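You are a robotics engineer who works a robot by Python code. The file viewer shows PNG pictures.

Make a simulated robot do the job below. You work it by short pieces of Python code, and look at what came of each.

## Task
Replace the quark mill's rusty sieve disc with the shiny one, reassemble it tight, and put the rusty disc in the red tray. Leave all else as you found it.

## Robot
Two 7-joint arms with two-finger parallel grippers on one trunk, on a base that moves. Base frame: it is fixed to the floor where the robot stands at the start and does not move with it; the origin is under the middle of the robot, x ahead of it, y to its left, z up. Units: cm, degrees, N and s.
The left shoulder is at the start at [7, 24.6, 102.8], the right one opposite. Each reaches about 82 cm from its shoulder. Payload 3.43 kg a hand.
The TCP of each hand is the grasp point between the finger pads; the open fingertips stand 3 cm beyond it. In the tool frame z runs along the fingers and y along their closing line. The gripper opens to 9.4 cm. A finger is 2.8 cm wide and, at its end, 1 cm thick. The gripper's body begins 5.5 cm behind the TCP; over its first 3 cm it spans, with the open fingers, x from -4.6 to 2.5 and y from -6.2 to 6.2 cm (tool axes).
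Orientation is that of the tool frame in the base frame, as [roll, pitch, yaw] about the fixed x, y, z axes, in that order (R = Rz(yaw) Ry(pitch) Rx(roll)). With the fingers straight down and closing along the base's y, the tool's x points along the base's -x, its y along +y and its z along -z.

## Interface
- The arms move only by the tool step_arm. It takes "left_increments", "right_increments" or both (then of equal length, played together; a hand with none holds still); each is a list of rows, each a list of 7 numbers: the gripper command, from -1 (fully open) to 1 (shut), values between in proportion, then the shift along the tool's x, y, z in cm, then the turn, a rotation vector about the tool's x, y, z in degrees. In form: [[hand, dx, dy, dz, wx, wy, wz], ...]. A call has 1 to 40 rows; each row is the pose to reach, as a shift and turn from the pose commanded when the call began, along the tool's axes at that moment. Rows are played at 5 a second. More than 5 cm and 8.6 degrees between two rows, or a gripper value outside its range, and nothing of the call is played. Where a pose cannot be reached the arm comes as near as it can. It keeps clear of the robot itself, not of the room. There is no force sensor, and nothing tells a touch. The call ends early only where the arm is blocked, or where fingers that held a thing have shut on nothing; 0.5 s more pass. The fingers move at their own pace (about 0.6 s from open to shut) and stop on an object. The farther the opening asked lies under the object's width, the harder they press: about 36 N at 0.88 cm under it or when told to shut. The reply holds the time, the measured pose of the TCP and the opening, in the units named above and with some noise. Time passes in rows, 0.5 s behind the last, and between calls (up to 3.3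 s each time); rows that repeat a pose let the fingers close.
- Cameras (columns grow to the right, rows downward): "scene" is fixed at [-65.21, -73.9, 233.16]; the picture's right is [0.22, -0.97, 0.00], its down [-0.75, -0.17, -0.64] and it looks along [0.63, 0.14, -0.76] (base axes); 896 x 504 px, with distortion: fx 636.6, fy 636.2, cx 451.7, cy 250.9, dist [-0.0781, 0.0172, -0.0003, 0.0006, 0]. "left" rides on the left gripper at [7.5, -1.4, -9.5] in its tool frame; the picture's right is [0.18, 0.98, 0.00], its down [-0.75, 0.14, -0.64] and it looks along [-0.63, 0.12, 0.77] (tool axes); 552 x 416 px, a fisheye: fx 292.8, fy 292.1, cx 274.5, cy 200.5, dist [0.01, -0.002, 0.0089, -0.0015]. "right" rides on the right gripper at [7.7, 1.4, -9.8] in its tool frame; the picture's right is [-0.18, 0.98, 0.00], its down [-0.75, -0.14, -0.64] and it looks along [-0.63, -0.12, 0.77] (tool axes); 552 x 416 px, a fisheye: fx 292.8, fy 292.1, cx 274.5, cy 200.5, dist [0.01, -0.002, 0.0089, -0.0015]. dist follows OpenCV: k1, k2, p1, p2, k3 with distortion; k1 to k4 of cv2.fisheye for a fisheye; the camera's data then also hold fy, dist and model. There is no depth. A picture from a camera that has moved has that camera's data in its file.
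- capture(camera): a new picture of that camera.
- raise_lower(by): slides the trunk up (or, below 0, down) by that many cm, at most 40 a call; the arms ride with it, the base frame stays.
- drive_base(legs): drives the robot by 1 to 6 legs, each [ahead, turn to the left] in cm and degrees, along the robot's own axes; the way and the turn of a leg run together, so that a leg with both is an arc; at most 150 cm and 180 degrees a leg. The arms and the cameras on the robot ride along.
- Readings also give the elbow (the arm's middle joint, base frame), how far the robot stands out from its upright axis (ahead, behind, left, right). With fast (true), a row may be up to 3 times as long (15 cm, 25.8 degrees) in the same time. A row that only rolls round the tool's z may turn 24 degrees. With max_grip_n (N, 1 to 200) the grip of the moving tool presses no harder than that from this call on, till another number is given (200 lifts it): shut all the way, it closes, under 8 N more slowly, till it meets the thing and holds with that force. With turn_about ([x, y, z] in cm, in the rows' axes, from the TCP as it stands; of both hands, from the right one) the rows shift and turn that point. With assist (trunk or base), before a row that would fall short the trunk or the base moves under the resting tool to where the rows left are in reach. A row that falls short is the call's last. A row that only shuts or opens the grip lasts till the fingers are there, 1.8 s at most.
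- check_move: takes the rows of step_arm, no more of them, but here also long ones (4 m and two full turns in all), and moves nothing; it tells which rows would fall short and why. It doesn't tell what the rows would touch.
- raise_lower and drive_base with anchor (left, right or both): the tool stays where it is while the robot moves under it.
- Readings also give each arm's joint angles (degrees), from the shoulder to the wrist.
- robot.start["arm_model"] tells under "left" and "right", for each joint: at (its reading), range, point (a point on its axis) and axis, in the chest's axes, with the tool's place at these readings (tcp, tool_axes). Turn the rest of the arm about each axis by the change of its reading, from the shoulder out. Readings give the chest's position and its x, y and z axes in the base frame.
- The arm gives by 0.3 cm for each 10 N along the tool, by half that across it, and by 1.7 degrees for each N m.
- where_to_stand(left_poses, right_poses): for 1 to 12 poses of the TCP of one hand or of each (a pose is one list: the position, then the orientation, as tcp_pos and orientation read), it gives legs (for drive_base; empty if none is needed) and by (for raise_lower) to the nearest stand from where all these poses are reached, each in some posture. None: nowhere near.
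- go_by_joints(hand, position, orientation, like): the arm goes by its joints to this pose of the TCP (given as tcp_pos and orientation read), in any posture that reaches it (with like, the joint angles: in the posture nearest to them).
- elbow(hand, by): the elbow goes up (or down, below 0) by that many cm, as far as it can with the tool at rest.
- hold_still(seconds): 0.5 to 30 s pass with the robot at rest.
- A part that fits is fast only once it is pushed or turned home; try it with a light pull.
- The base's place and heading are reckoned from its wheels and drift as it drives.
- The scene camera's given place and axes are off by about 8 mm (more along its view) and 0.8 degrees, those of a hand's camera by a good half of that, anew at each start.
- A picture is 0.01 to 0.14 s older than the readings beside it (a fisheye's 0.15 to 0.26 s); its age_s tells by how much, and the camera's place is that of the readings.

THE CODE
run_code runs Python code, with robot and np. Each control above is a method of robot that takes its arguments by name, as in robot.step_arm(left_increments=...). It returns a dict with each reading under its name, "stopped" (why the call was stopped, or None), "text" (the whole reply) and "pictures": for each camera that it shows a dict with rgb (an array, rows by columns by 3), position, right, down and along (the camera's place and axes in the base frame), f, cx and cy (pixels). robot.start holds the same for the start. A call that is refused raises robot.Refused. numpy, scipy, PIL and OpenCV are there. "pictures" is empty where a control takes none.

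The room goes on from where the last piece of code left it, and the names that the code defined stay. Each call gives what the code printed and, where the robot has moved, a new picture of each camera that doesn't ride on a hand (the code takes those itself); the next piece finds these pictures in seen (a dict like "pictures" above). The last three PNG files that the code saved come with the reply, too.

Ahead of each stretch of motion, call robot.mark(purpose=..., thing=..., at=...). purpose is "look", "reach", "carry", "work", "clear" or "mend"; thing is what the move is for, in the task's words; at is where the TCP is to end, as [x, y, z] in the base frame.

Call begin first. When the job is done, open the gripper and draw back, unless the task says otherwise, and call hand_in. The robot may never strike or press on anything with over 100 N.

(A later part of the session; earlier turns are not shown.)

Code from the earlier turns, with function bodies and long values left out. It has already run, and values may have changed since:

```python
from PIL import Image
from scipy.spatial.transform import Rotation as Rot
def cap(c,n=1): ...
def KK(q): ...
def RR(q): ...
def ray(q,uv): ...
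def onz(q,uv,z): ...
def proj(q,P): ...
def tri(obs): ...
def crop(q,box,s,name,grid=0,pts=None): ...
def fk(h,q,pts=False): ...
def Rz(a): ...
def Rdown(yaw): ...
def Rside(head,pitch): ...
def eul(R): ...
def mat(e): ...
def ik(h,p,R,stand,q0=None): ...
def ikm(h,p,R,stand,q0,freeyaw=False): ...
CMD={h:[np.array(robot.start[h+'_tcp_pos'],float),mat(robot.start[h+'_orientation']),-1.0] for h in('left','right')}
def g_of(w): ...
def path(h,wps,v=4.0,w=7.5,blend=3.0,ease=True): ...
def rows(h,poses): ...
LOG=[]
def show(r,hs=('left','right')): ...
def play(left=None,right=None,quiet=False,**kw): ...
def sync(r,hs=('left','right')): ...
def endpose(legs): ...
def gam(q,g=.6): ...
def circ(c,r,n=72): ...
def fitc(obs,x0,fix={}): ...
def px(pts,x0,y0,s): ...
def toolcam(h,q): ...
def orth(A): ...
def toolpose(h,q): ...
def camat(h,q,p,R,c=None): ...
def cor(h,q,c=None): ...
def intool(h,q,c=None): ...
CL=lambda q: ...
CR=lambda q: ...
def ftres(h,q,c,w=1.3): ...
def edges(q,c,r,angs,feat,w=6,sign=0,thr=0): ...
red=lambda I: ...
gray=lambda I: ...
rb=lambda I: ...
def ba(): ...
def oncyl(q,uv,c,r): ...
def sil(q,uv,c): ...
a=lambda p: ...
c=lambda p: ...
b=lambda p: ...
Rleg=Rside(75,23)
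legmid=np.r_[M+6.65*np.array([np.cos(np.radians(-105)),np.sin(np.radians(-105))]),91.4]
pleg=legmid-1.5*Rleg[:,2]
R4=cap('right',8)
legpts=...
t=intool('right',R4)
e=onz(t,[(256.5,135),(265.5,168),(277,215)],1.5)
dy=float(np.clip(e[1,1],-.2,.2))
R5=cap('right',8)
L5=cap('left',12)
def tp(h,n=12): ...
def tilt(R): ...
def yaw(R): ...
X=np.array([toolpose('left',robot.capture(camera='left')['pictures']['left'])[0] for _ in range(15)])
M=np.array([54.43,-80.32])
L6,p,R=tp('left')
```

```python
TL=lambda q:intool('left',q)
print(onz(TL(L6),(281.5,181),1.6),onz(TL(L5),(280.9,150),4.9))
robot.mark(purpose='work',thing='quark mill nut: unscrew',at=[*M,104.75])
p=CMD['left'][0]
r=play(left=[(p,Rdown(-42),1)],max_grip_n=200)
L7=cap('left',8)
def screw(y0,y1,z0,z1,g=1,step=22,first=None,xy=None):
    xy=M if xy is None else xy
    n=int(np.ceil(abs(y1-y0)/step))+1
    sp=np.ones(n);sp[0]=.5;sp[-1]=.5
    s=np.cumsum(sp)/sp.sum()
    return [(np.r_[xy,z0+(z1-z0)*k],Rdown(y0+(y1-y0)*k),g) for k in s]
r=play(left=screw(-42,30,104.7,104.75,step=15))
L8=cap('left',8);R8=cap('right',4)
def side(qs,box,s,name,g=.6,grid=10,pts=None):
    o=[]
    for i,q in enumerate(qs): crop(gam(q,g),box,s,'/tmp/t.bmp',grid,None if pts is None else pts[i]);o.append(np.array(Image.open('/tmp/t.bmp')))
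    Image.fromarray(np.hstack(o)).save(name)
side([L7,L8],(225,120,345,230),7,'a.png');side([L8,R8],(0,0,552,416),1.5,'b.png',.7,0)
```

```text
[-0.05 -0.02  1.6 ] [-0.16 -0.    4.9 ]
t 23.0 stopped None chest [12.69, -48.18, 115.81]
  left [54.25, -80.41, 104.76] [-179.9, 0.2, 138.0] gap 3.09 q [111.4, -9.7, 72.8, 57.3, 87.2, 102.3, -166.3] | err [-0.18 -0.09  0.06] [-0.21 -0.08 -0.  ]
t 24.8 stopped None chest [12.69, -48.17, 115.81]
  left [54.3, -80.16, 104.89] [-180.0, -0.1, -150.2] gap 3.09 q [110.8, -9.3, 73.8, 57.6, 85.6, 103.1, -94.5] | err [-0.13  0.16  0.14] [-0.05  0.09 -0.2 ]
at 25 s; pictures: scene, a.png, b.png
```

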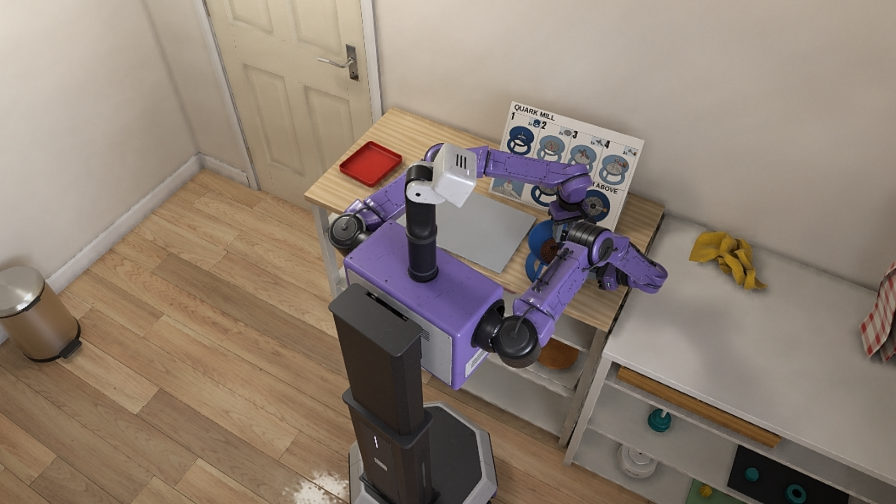

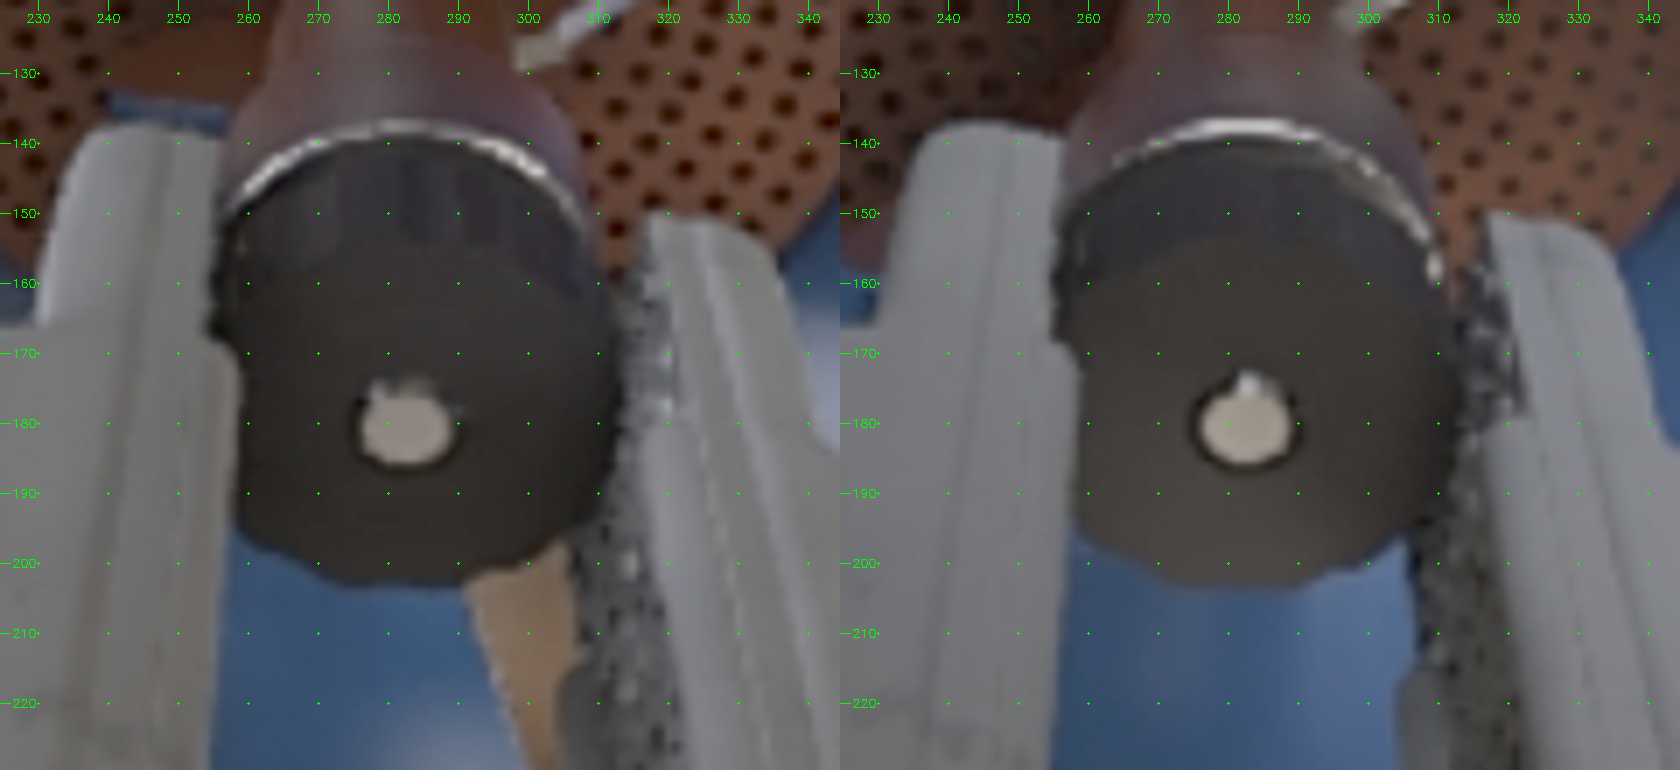

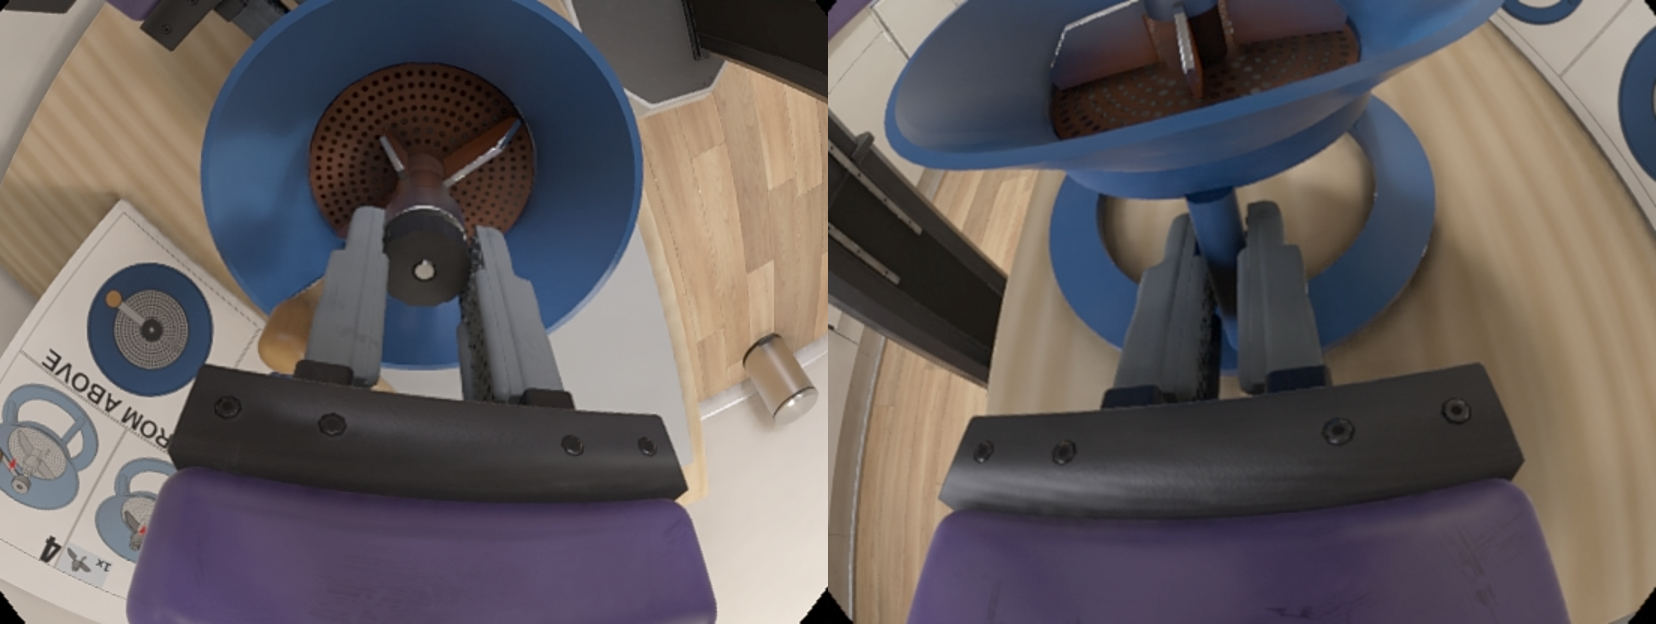

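```python
ps=screw(30,288,104.75,104.98)
c=robot.check_move(left_increments=rows('left',ps))['text'];print(c)
if c.startswith('every'):
    r=play(left=ps)
    L9=cap('left',8);R9=cap('right',4)
    side([L7,L9],(225,120,345,230),7,'a.png');side([L9,R9],(0,0,552,416),1.5,'b.png',.7,0)
```

```text
left hand would fall short: row 9, 10, 11, 12, 13 (row 9: joint 7 at its end (1 is at the shoulder); short by 0.1 cm and 99.0 degrees; another posture of the arm reaches the last pose; with assist the robot looks for a place from which the rows are in reach)
at 25 s; pictures: scene
```

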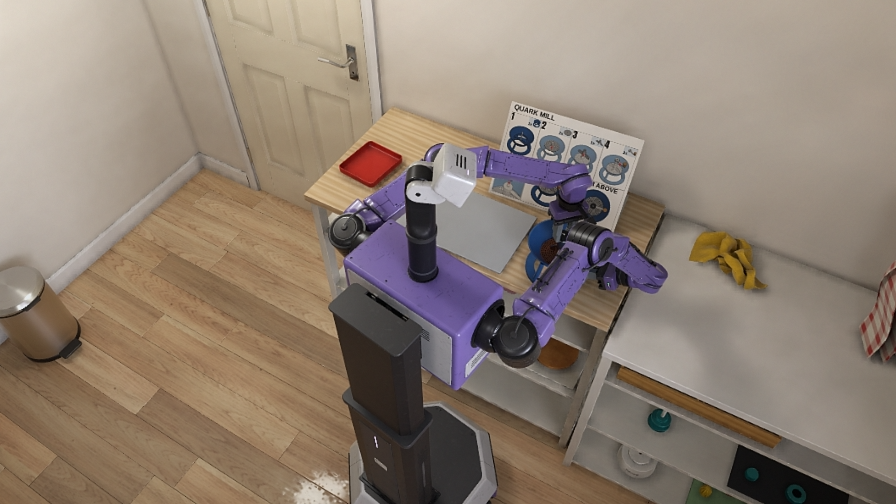

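```python
def rows(h,poses):
    p0,R0_,_=CMD[h];out=[];prev=np.zeros(3)
    for p,R,g in poses:
        w=Rot.from_matrix(R0_.T@R).as_rotvec(degrees=True);n=np.linalg.norm(w)
        if n>1e-6:
            w2=w-360*w/n
            if np.linalg.norm(w2-prev)<np.linalg.norm(w-prev): w=w2
        prev=w;out.append([float(g)]+[float(x) for x in R0_.T@(p-p0)]+[float(x) for x in w])
    return out
c=robot.check_move(left_increments=rows('left',ps))['text'];print(c)
if c.startswith('every'):
    r=play(left=ps)
    L9=cap('left',8);R9=cap('right',4)
    side([L7,L9],(225,120,345,230),7,'a.png');side([L9,R9],(0,0,552,416),1.5,'b.png',.7,0)
```

```text
every row is in reach
t 27.9 stopped None chest [12.68, -48.23, 115.79]
  left [54.35, -80.34, 105.01] [-179.9, 0.1, 108.0] gap 3.09 q [108.3, -8.9, 77.9, 57.2, 79.7, 106.0, 163.0] | err [-0.08 -0.02  0.03] [-0.13  0.06 -0.  ]
at 28 s; pictures: scene, a.png, b.png
```

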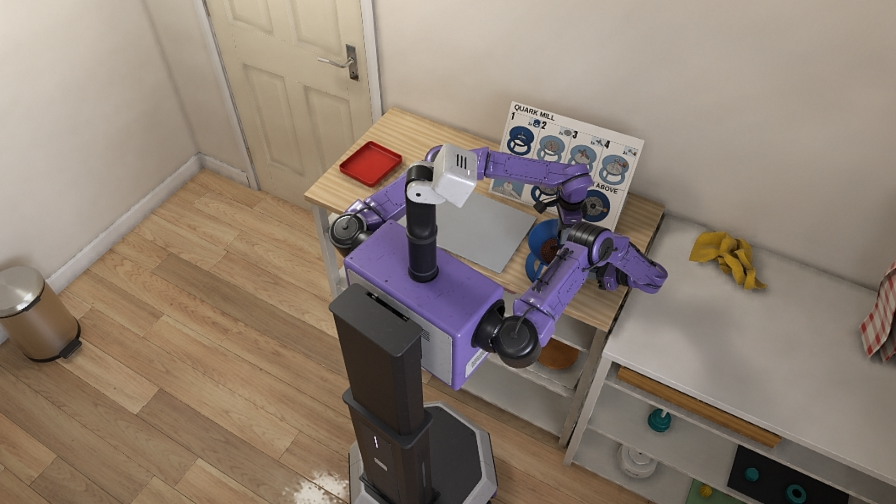

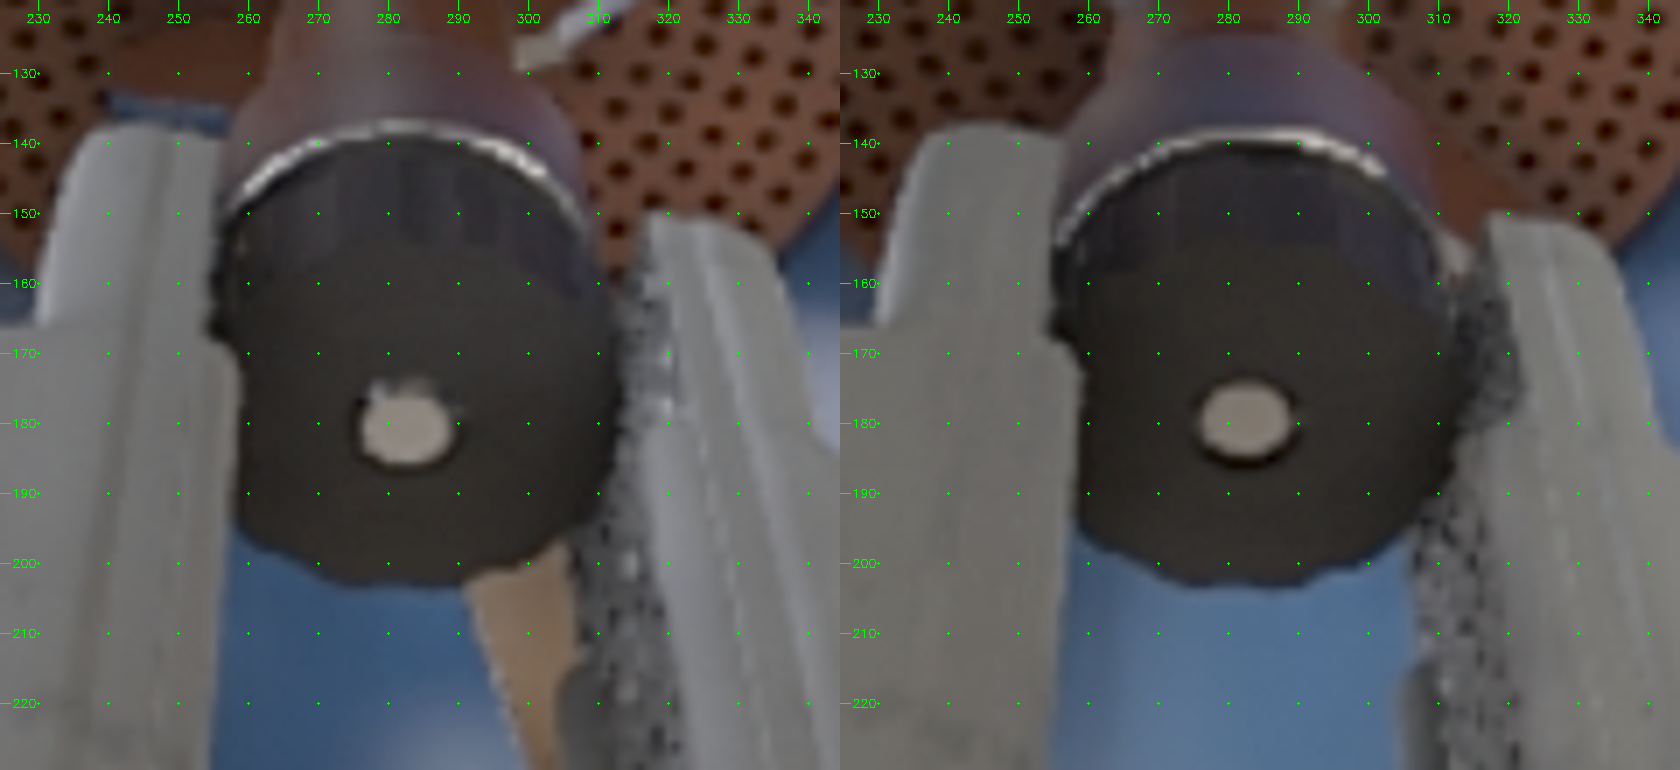

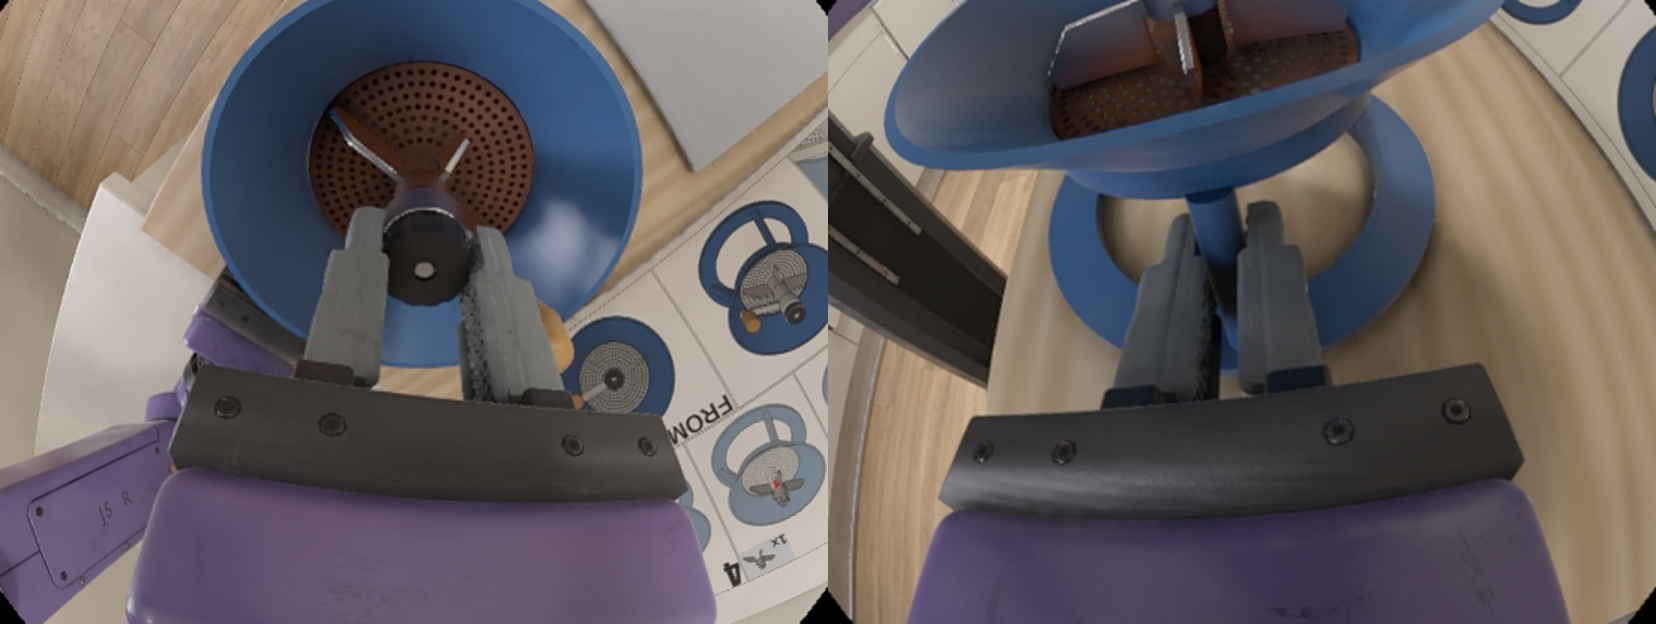

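```python
def down(q):
    """camera in a tool-fixed frame with z up (x = -tool x)"""
    return camat('left',q,np.zeros(3),Rdown(0))
def robfit(q,uv,x0,fix):
    for it in range(3):
        x,e=fitc([(q,uv)],x0,fix);d=np.abs(np.linalg.norm(onz(q,uv,x[2])[:,:2]-x[:2],axis=1)-x[3]);uv=uv[d<max(2.5*np.median(d),.015)]
    return x,e,len(uv)
def rimfit(q,z):
    t=down(q);uv=edges(t,[0,0,z],9.4,np.r_[np.arange(50,135,2),np.arange(-135,-50,2)],red,5,1,10);return robfit(t,uv,[0,0,z,9.4],{3:9.4})
def blob(q,uv,rad=9):
    I=q['rgb'].astype(float).mean(2);y,x=np.mgrid[:416,:552];m=np.hypot(x-uv[0],y-uv[1])<rad
    hi=np.median(I[np.hypot(x-uv[0],y-uv[1])<3]);lo=np.median(I[m&(np.hypot(x-uv[0],y-uv[1])>rad-1.5)])
    w=np.clip(((I-lo)/(hi-lo)-.4)/.4,0,1)*m;return np.array([(w*x).sum(),(w*y).sum()])/w.sum(),w.sum()
np.set_printoptions(precision=3)
for q in(L6,L7,L8,L9): print(rimfit(q,-5.6),blob(q,(282.5,180.5)))
print(proj(down(L7),[[0,0,-1.5],[0,0,-1.6],[0,0,-2.5]]))
side([R5,R9],(130,0,370,110),4,'a.png',.6,0)
crop(gam(L9,.9),(440,120,552,390),5,'b.png')
```

```text
(array([ 0.036, -0.031, -5.512,  9.4  ]), 0.011, 47) (array([281.172, 180.452]), np.float64(98.25806451612902))
(array([ 0.042,  0.016, -5.535,  9.4  ]), 0.007, 43) (array([282.341, 180.594]), np.float64(95.09276018099547))
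(array([ 0.062,  0.007, -5.56 ,  9.4  ]), 0.01, 59) (array([282.578, 180.064]), np.float64(97.98807157057655))
(array([ 0.046,  0.014, -5.64 ,  9.4  ]), 0.01, 59) (array([282.442, 179.53 ]), np.float64(86.91061452513966))
[[282.121 181.486]
 [282.099 180.302]
 [281.905 170.214]]
at 28 s; pictures: a.png, b.png
```

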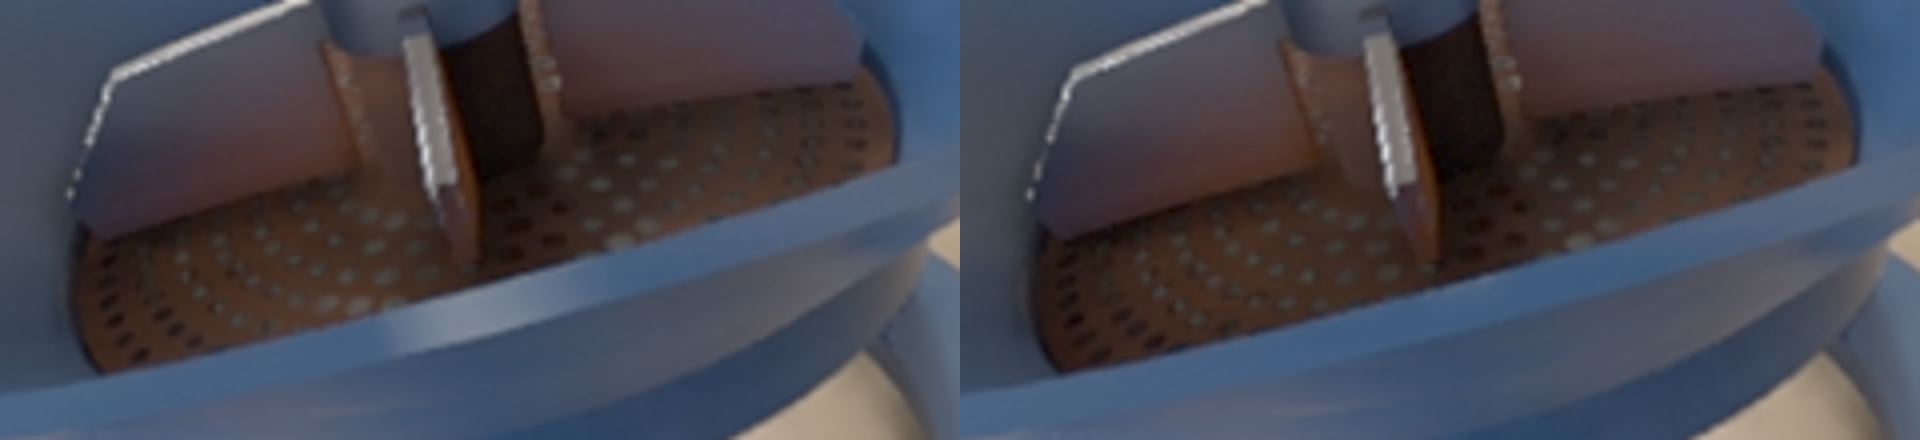

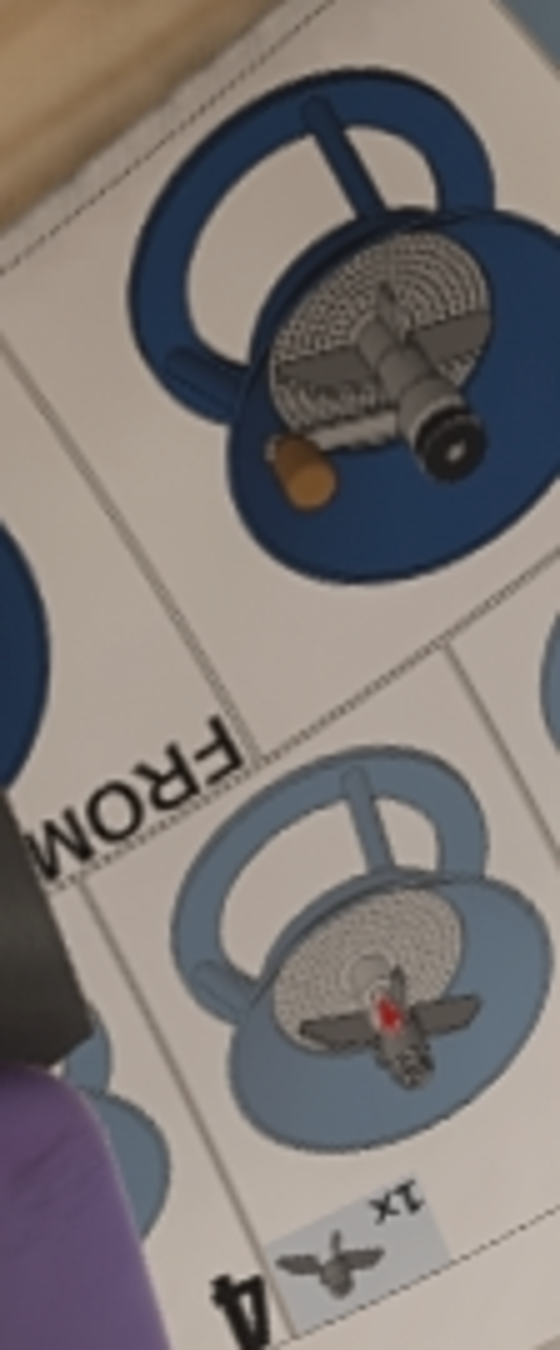

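```python
def stroke(k,bias=.2):
    z0=104.7+.115*k;p=CMD['left'][0];R=CMD['left'][1]
    back=[(p,R,g_of(4.4))]+screw(288,-42,p[2],z0,g=g_of(4.4),step=23.6)
    r=play(left=back+[(back[-1][0],back[-1][1],1)],quiet=True)
    if r['stopped']: return r,None,None
    qa=cap('left',4)
    r=play(left=screw(-42,288,z0,z0+.115+bias,step=23.6))
    qb=cap('left',4)
    print(k,'start',rimfit(qa,-5.65-.115*k)[0],'end',rimfit(qb,-5.75-.115*k)[0])
    return r,qa,qb
robot.mark(purpose='work',thing='quark mill nut: unscrew',at=[*M,105.1])
r,qa,qb=stroke(1)
side([qa,qb],(225,120,345,230),7,'a.png');side([qb,cap('right',3)],(0,0,552,416),1.5,'b.png',.7,0)
```

```text
t 35.9 stopped None chest [12.76, -48.27, 115.58]
  left [54.3, -80.28, 104.93] [-179.9, 0.2, 108.0] gap 3.07 q [109.2, -9.1, 76.7, 57.0, 81.6, 105.3, 163.0] | err [-0.13  0.04 -0.2 ] [-0.221  0.033 -0.   ]
1 start [-0.029  0.041 -5.531  9.4  ] end [-0.015  0.016 -5.641  9.4  ]
at 36 s; pictures: scene, a.png, b.png
```

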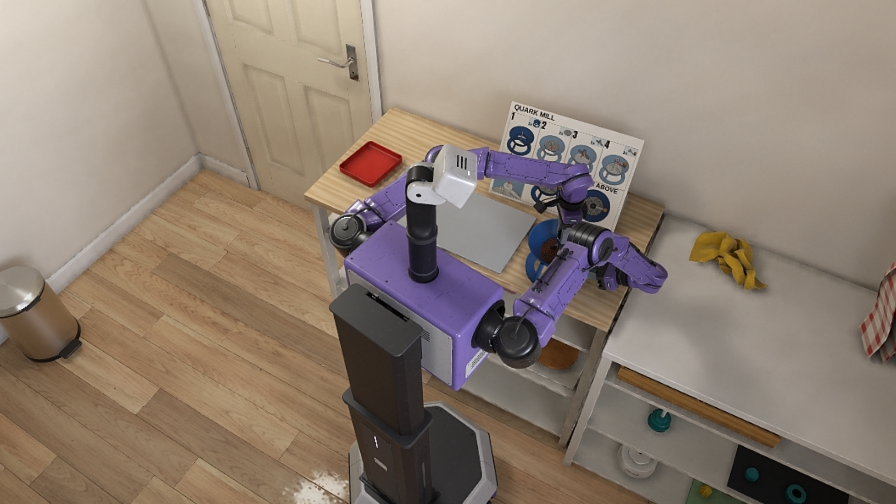

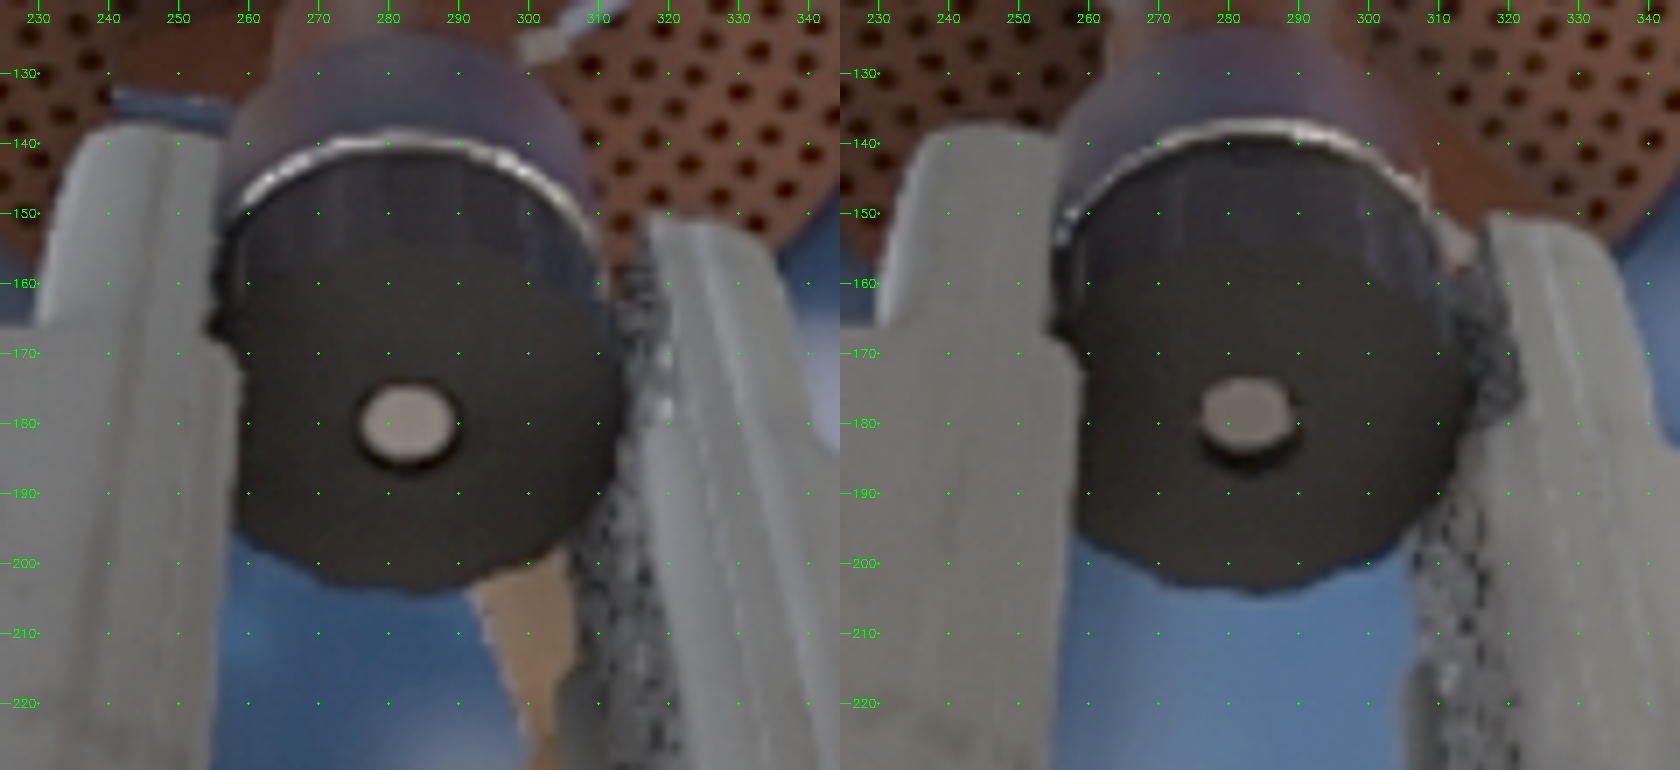

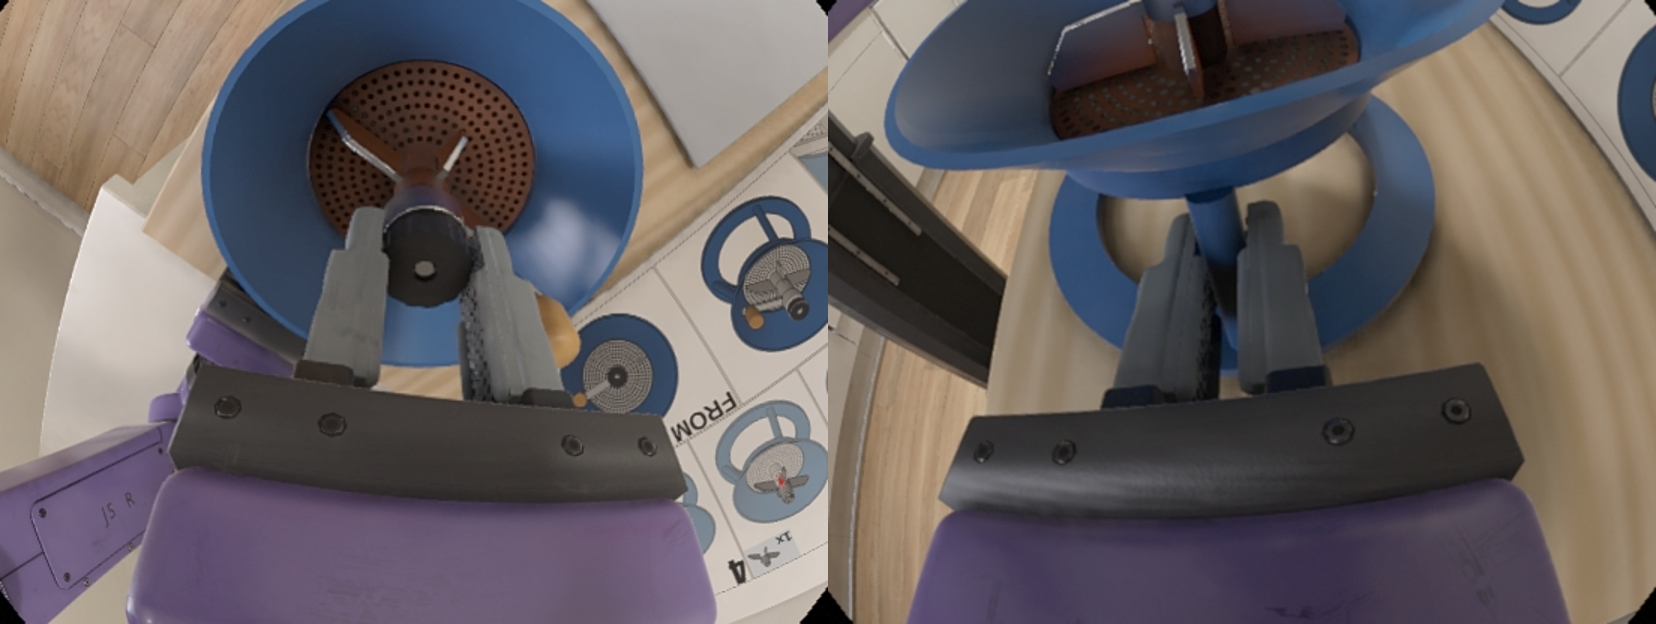

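```python
robot.mark(purpose='work',thing='quark mill nut: unscrew',at=[*M,105.3])
r,qa,qb=stroke(2.5)
side([qa,qb],(225,120,345,230),7,'a.png');print(r['text'])
```

```text
t 43.8 stopped None chest [12.74, -48.22, 115.7]
  left [54.35, -80.28, 105.1] [-179.8, 0.2, 108.2] gap 3.07 q [109.6, -9.1, 76.4, 57.1, 82.1, 105.2, 163.2] | err [-0.08   0.04  -0.203] [-0.252  0.128  0.2  ]
2.5 start [ 0.054  0.018 -5.717  9.4  ] end [ 0.04   0.019 -5.82   9.4  ]
time_s: 43.8
left_tcp_pos: [54.35, -80.28, 105.1]
left_orientation: [-179.8, 0.2, 108.2]
left_finger_gap: 3.07
left_joint angles: [109.6, -9.1, 76.4, 57.1, 82.1, 105.2, 163.2]
left_elbow: [50.23, -46.89, 124.6]
right_tcp_pos: [52.41, -88.13, 92.21]
right_orientation: [179.1, -67.2, 75.8]
right_finger_gap: 1.36
right_joint angles: [110.8, -1.2, -21.8, 76.7, 116.0, -119.0, 68.4]
right_elbow: [34.21, -85.82, 123.41]
left joints allow a turn about the tool's z of: [330.0, -10.0]
trunk travel left (down, up): [-73.8, 10.2]
robot x, y, heading: [12.8, -48.38, -24.9]
stands out: [61.2, 27.2, 30.9, 42.0]
chest position: [12.74, -48.22, 115.7]
chest axes: [[0.9065, -0.4222, -0.0003], [0.4222, 0.9065, 0.0005], [0.0, -0.0006, 1.0]]
at 44 s; pictures: scene, a.png
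```

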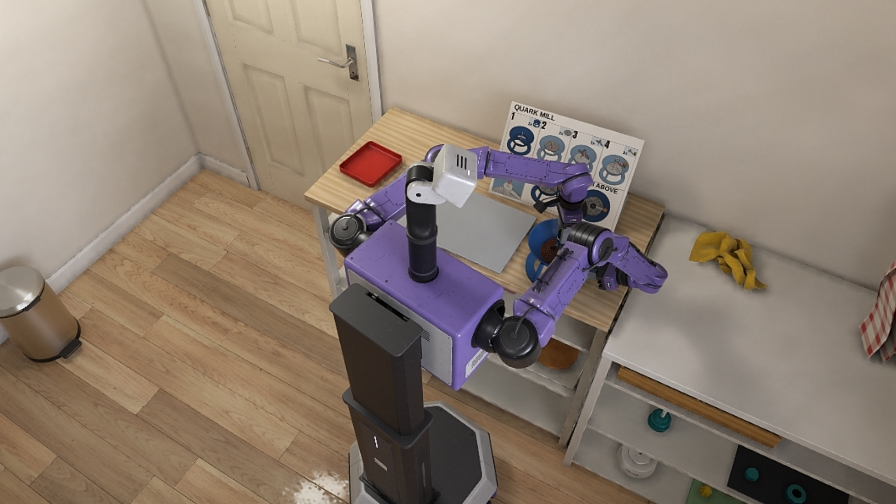

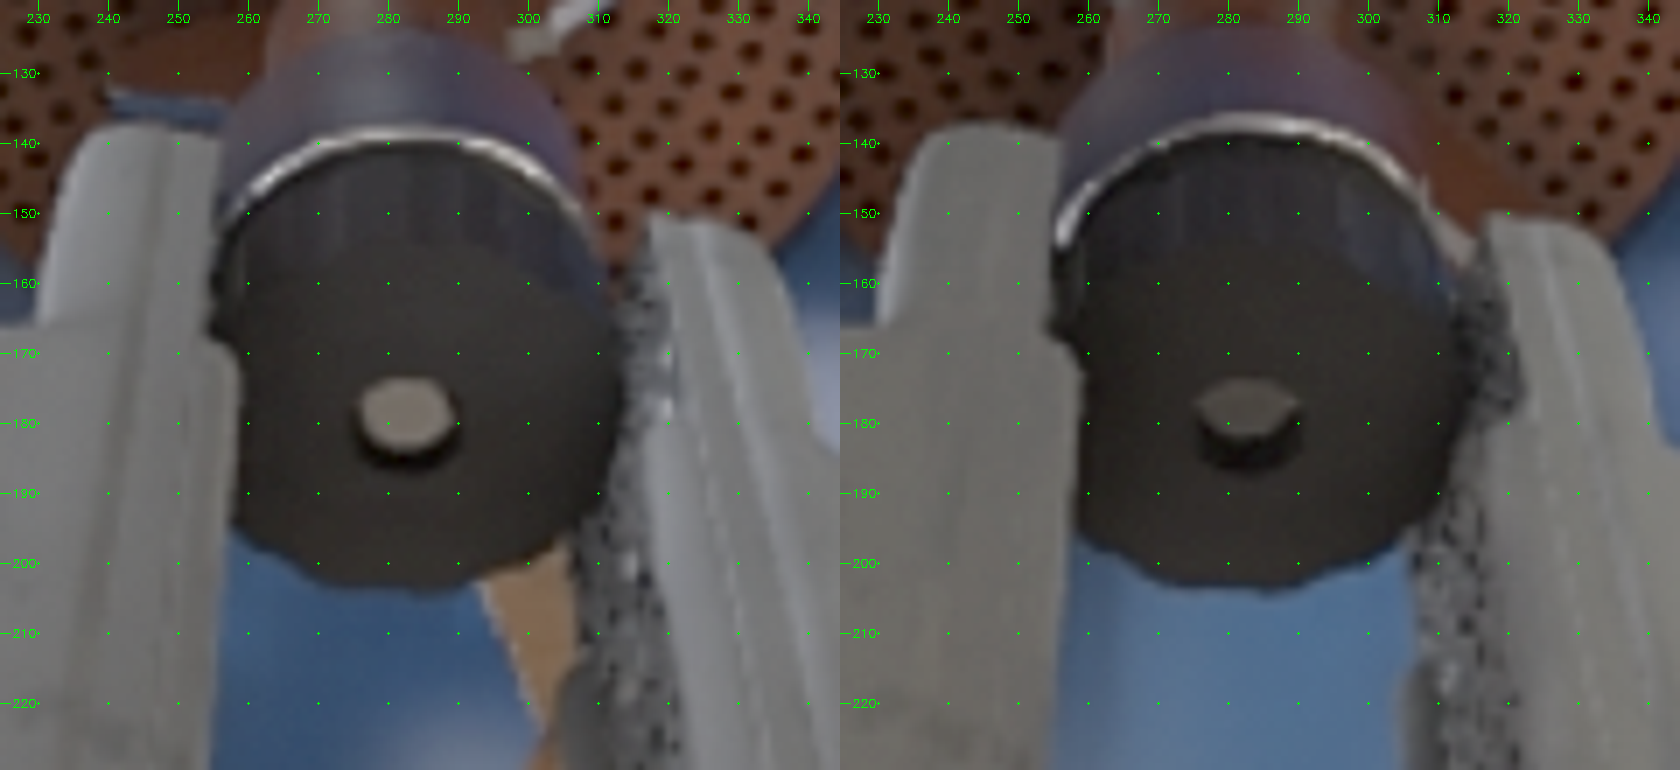

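```python
NST=3
for k in (3.5,4.5,5.5):
    robot.mark(purpose='work',thing='quark mill nut: unscrew',at=[*M,105.0+.115*k])
    r,qa,qb=stroke(k);NST+=1
    if r['stopped']: break
    rise=rimfit(qa,-5.65-.115*k)[0][2]-rimfit(qb,-5.75-.115*k)[0][2];print('rise',rise)
    if rise>.16 or rise<.06: break
side([qa,qb],(225,120,345,230),7,'a.png');side([qb,cap('right',3)],(0,0,552,416),1.5,'b.png',.7,0)
```

```text
t 51.8 stopped None chest [12.71, -48.19, 115.73]
  left [54.35, -80.35, 105.3] [-179.9, 0.0, 107.9] gap 3.07 q [109.9, -9.2, 75.9, 57.0, 82.9, 105.0, 162.8] | err [-0.08  -0.03  -0.118] [-0.031  0.095 -0.1  ]
3.5 start [ 0.102  0.026 -5.78   9.4  ] end [ 0.096  0.014 -5.878  9.4  ]
rise 0.09755393147372349
t 60.2 stopped None chest [12.77, -48.16, 115.66]
  left [54.47, -80.29, 105.52] [-179.7, 0.3, 107.9] gap 3.07 q [110.5, -9.3, 75.8, 56.4, 83.5, 105.2, 162.4] | err [ 0.04   0.03  -0.013] [-0.378  0.193 -0.101]
4.5 start [-0.006  0.026 -5.95   9.4  ] end [-0.001 -0.04  -6.262  9.4  ]
rise 0.3127964838273769
at 60 s; pictures: scene, a.png, b.png
```

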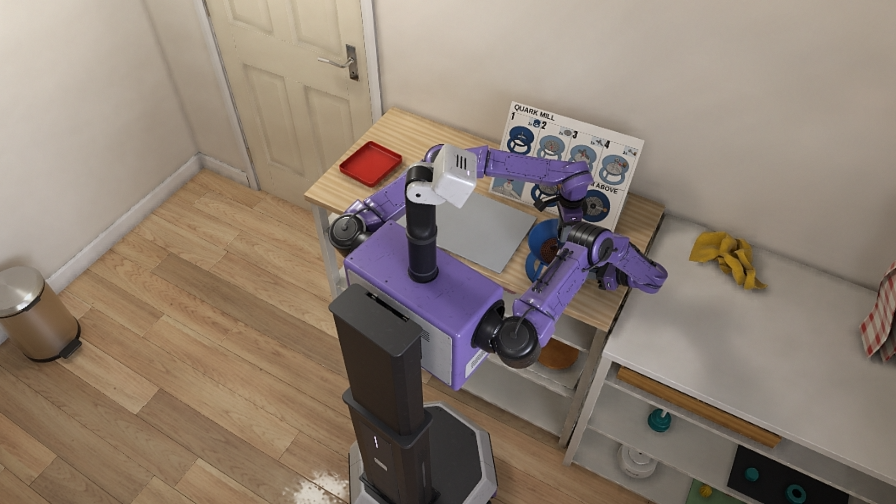

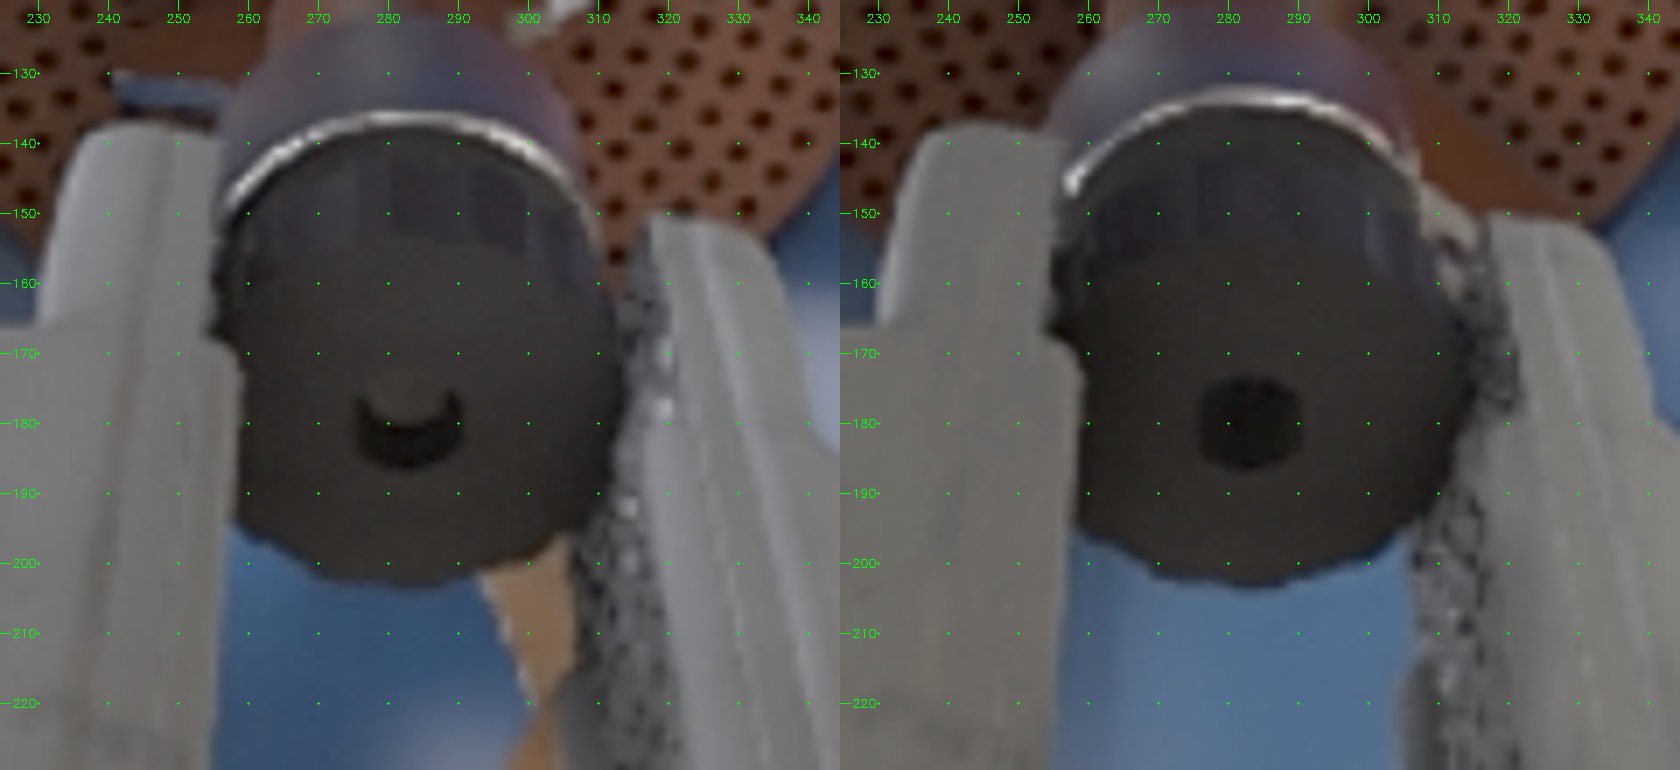

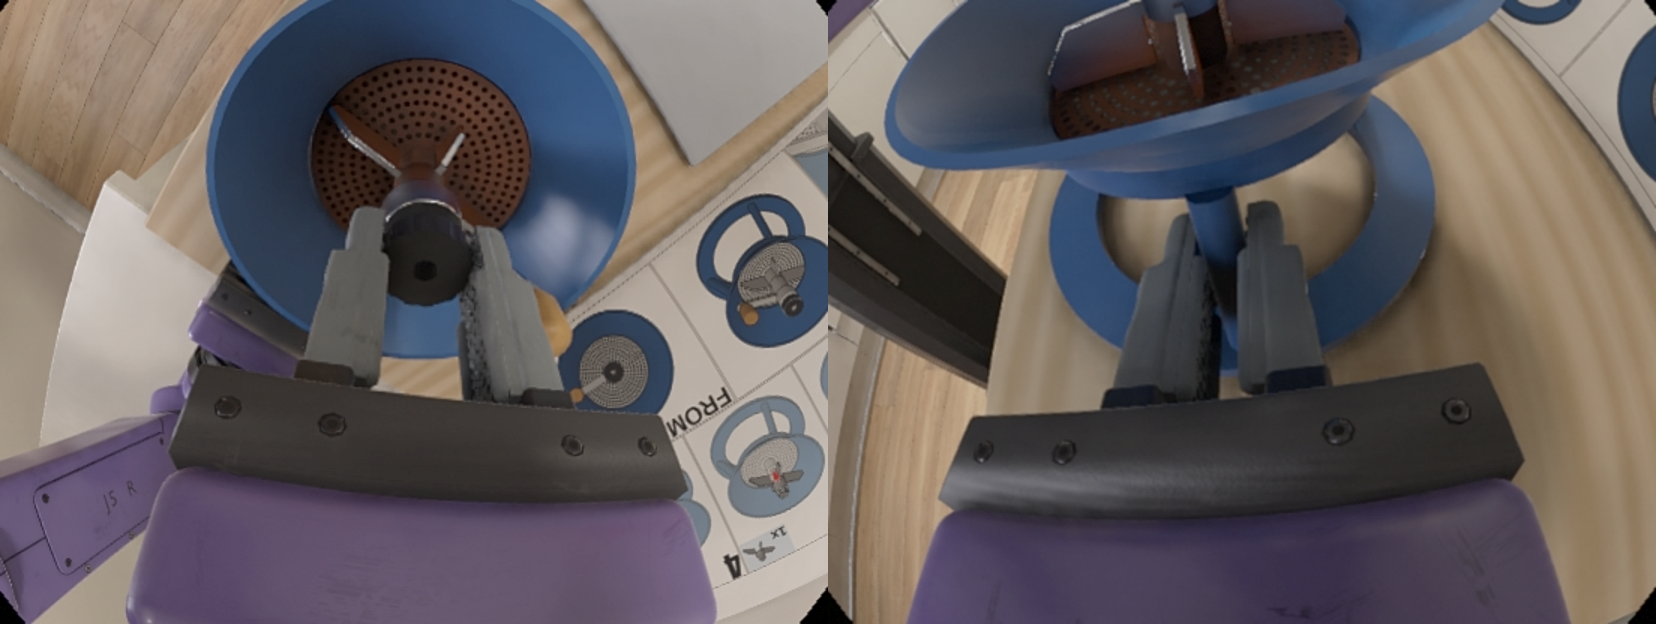

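```python
NUTFREE=qb;NUTA=qa
FR=np.array([48.5,-64.7]);N=np.array([73.02-48.52,-72.01+64.68]);N/=np.linalg.norm(N);U=np.array([-N[1],N[0]])
PN=FR+9*U+8*N;PC=FR+17*U+9*N;PW=FR+26*U+11*N;print(PN,PC,PW)
robot.mark(purpose='carry',thing='quark mill nut',at=[*PN,91.5])
r=play(left=path('left',[([*M,108.6],None,None)],v=1.2))
L10=cap('left',8);print(rimfit(L10,-9.3))
side([L10],(200,70,370,240),7,'a.png')
ps=path('left',[([*(M+.25*(PN-M)),109.5],Rdown(268),None),([*PN,107],Rdown(222),None),([*PN,93],Rdown(200),None)],v=3.5,blend=6)
c=robot.check_move(left_increments=rows('left',ps))['text'];print(len(ps),c)
if c.startswith('every') and rimfit(L10,-9.3)[0][2]<-9 and r['left_finger_gap']>2.8:
    r=play(left=ps);L11=cap('left',8);side([L11],(0,0,552,416),2,'b.png',.7,20)
```

```text
[ 58.744 -58.371] [ 61.995 -50.993] [ 66.491 -42.944]
t 61.5 stopped None chest [12.8, -48.14, 115.66]
  left [54.38, -80.14, 108.61] [-180.0, 0.4, 107.7] gap 3.07 q [113.6, -10.1, 76.2, 53.9, 84.2, 109.1, 158.9] | err [-0.05  0.18  0.01] [-0.381 -0.123 -0.3  ]
(array([ 0.043, -0.222, -9.291,  9.4  ]), 0.016, 75)
15 every row is in reach
t 65.0 stopped None chest [12.81, -48.14, 115.66]
  left [58.78, -58.57, 93.1] [180.0, 0.0, 20.0] gap 3.07 q [107.2, 34.3, 65.3, 107.5, 74.8, 85.4, 88.8] | err [ 0.036 -0.199  0.1  ] [-0. -0. -0.]
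at 65 s; pictures: scene, a.png, b.png
```

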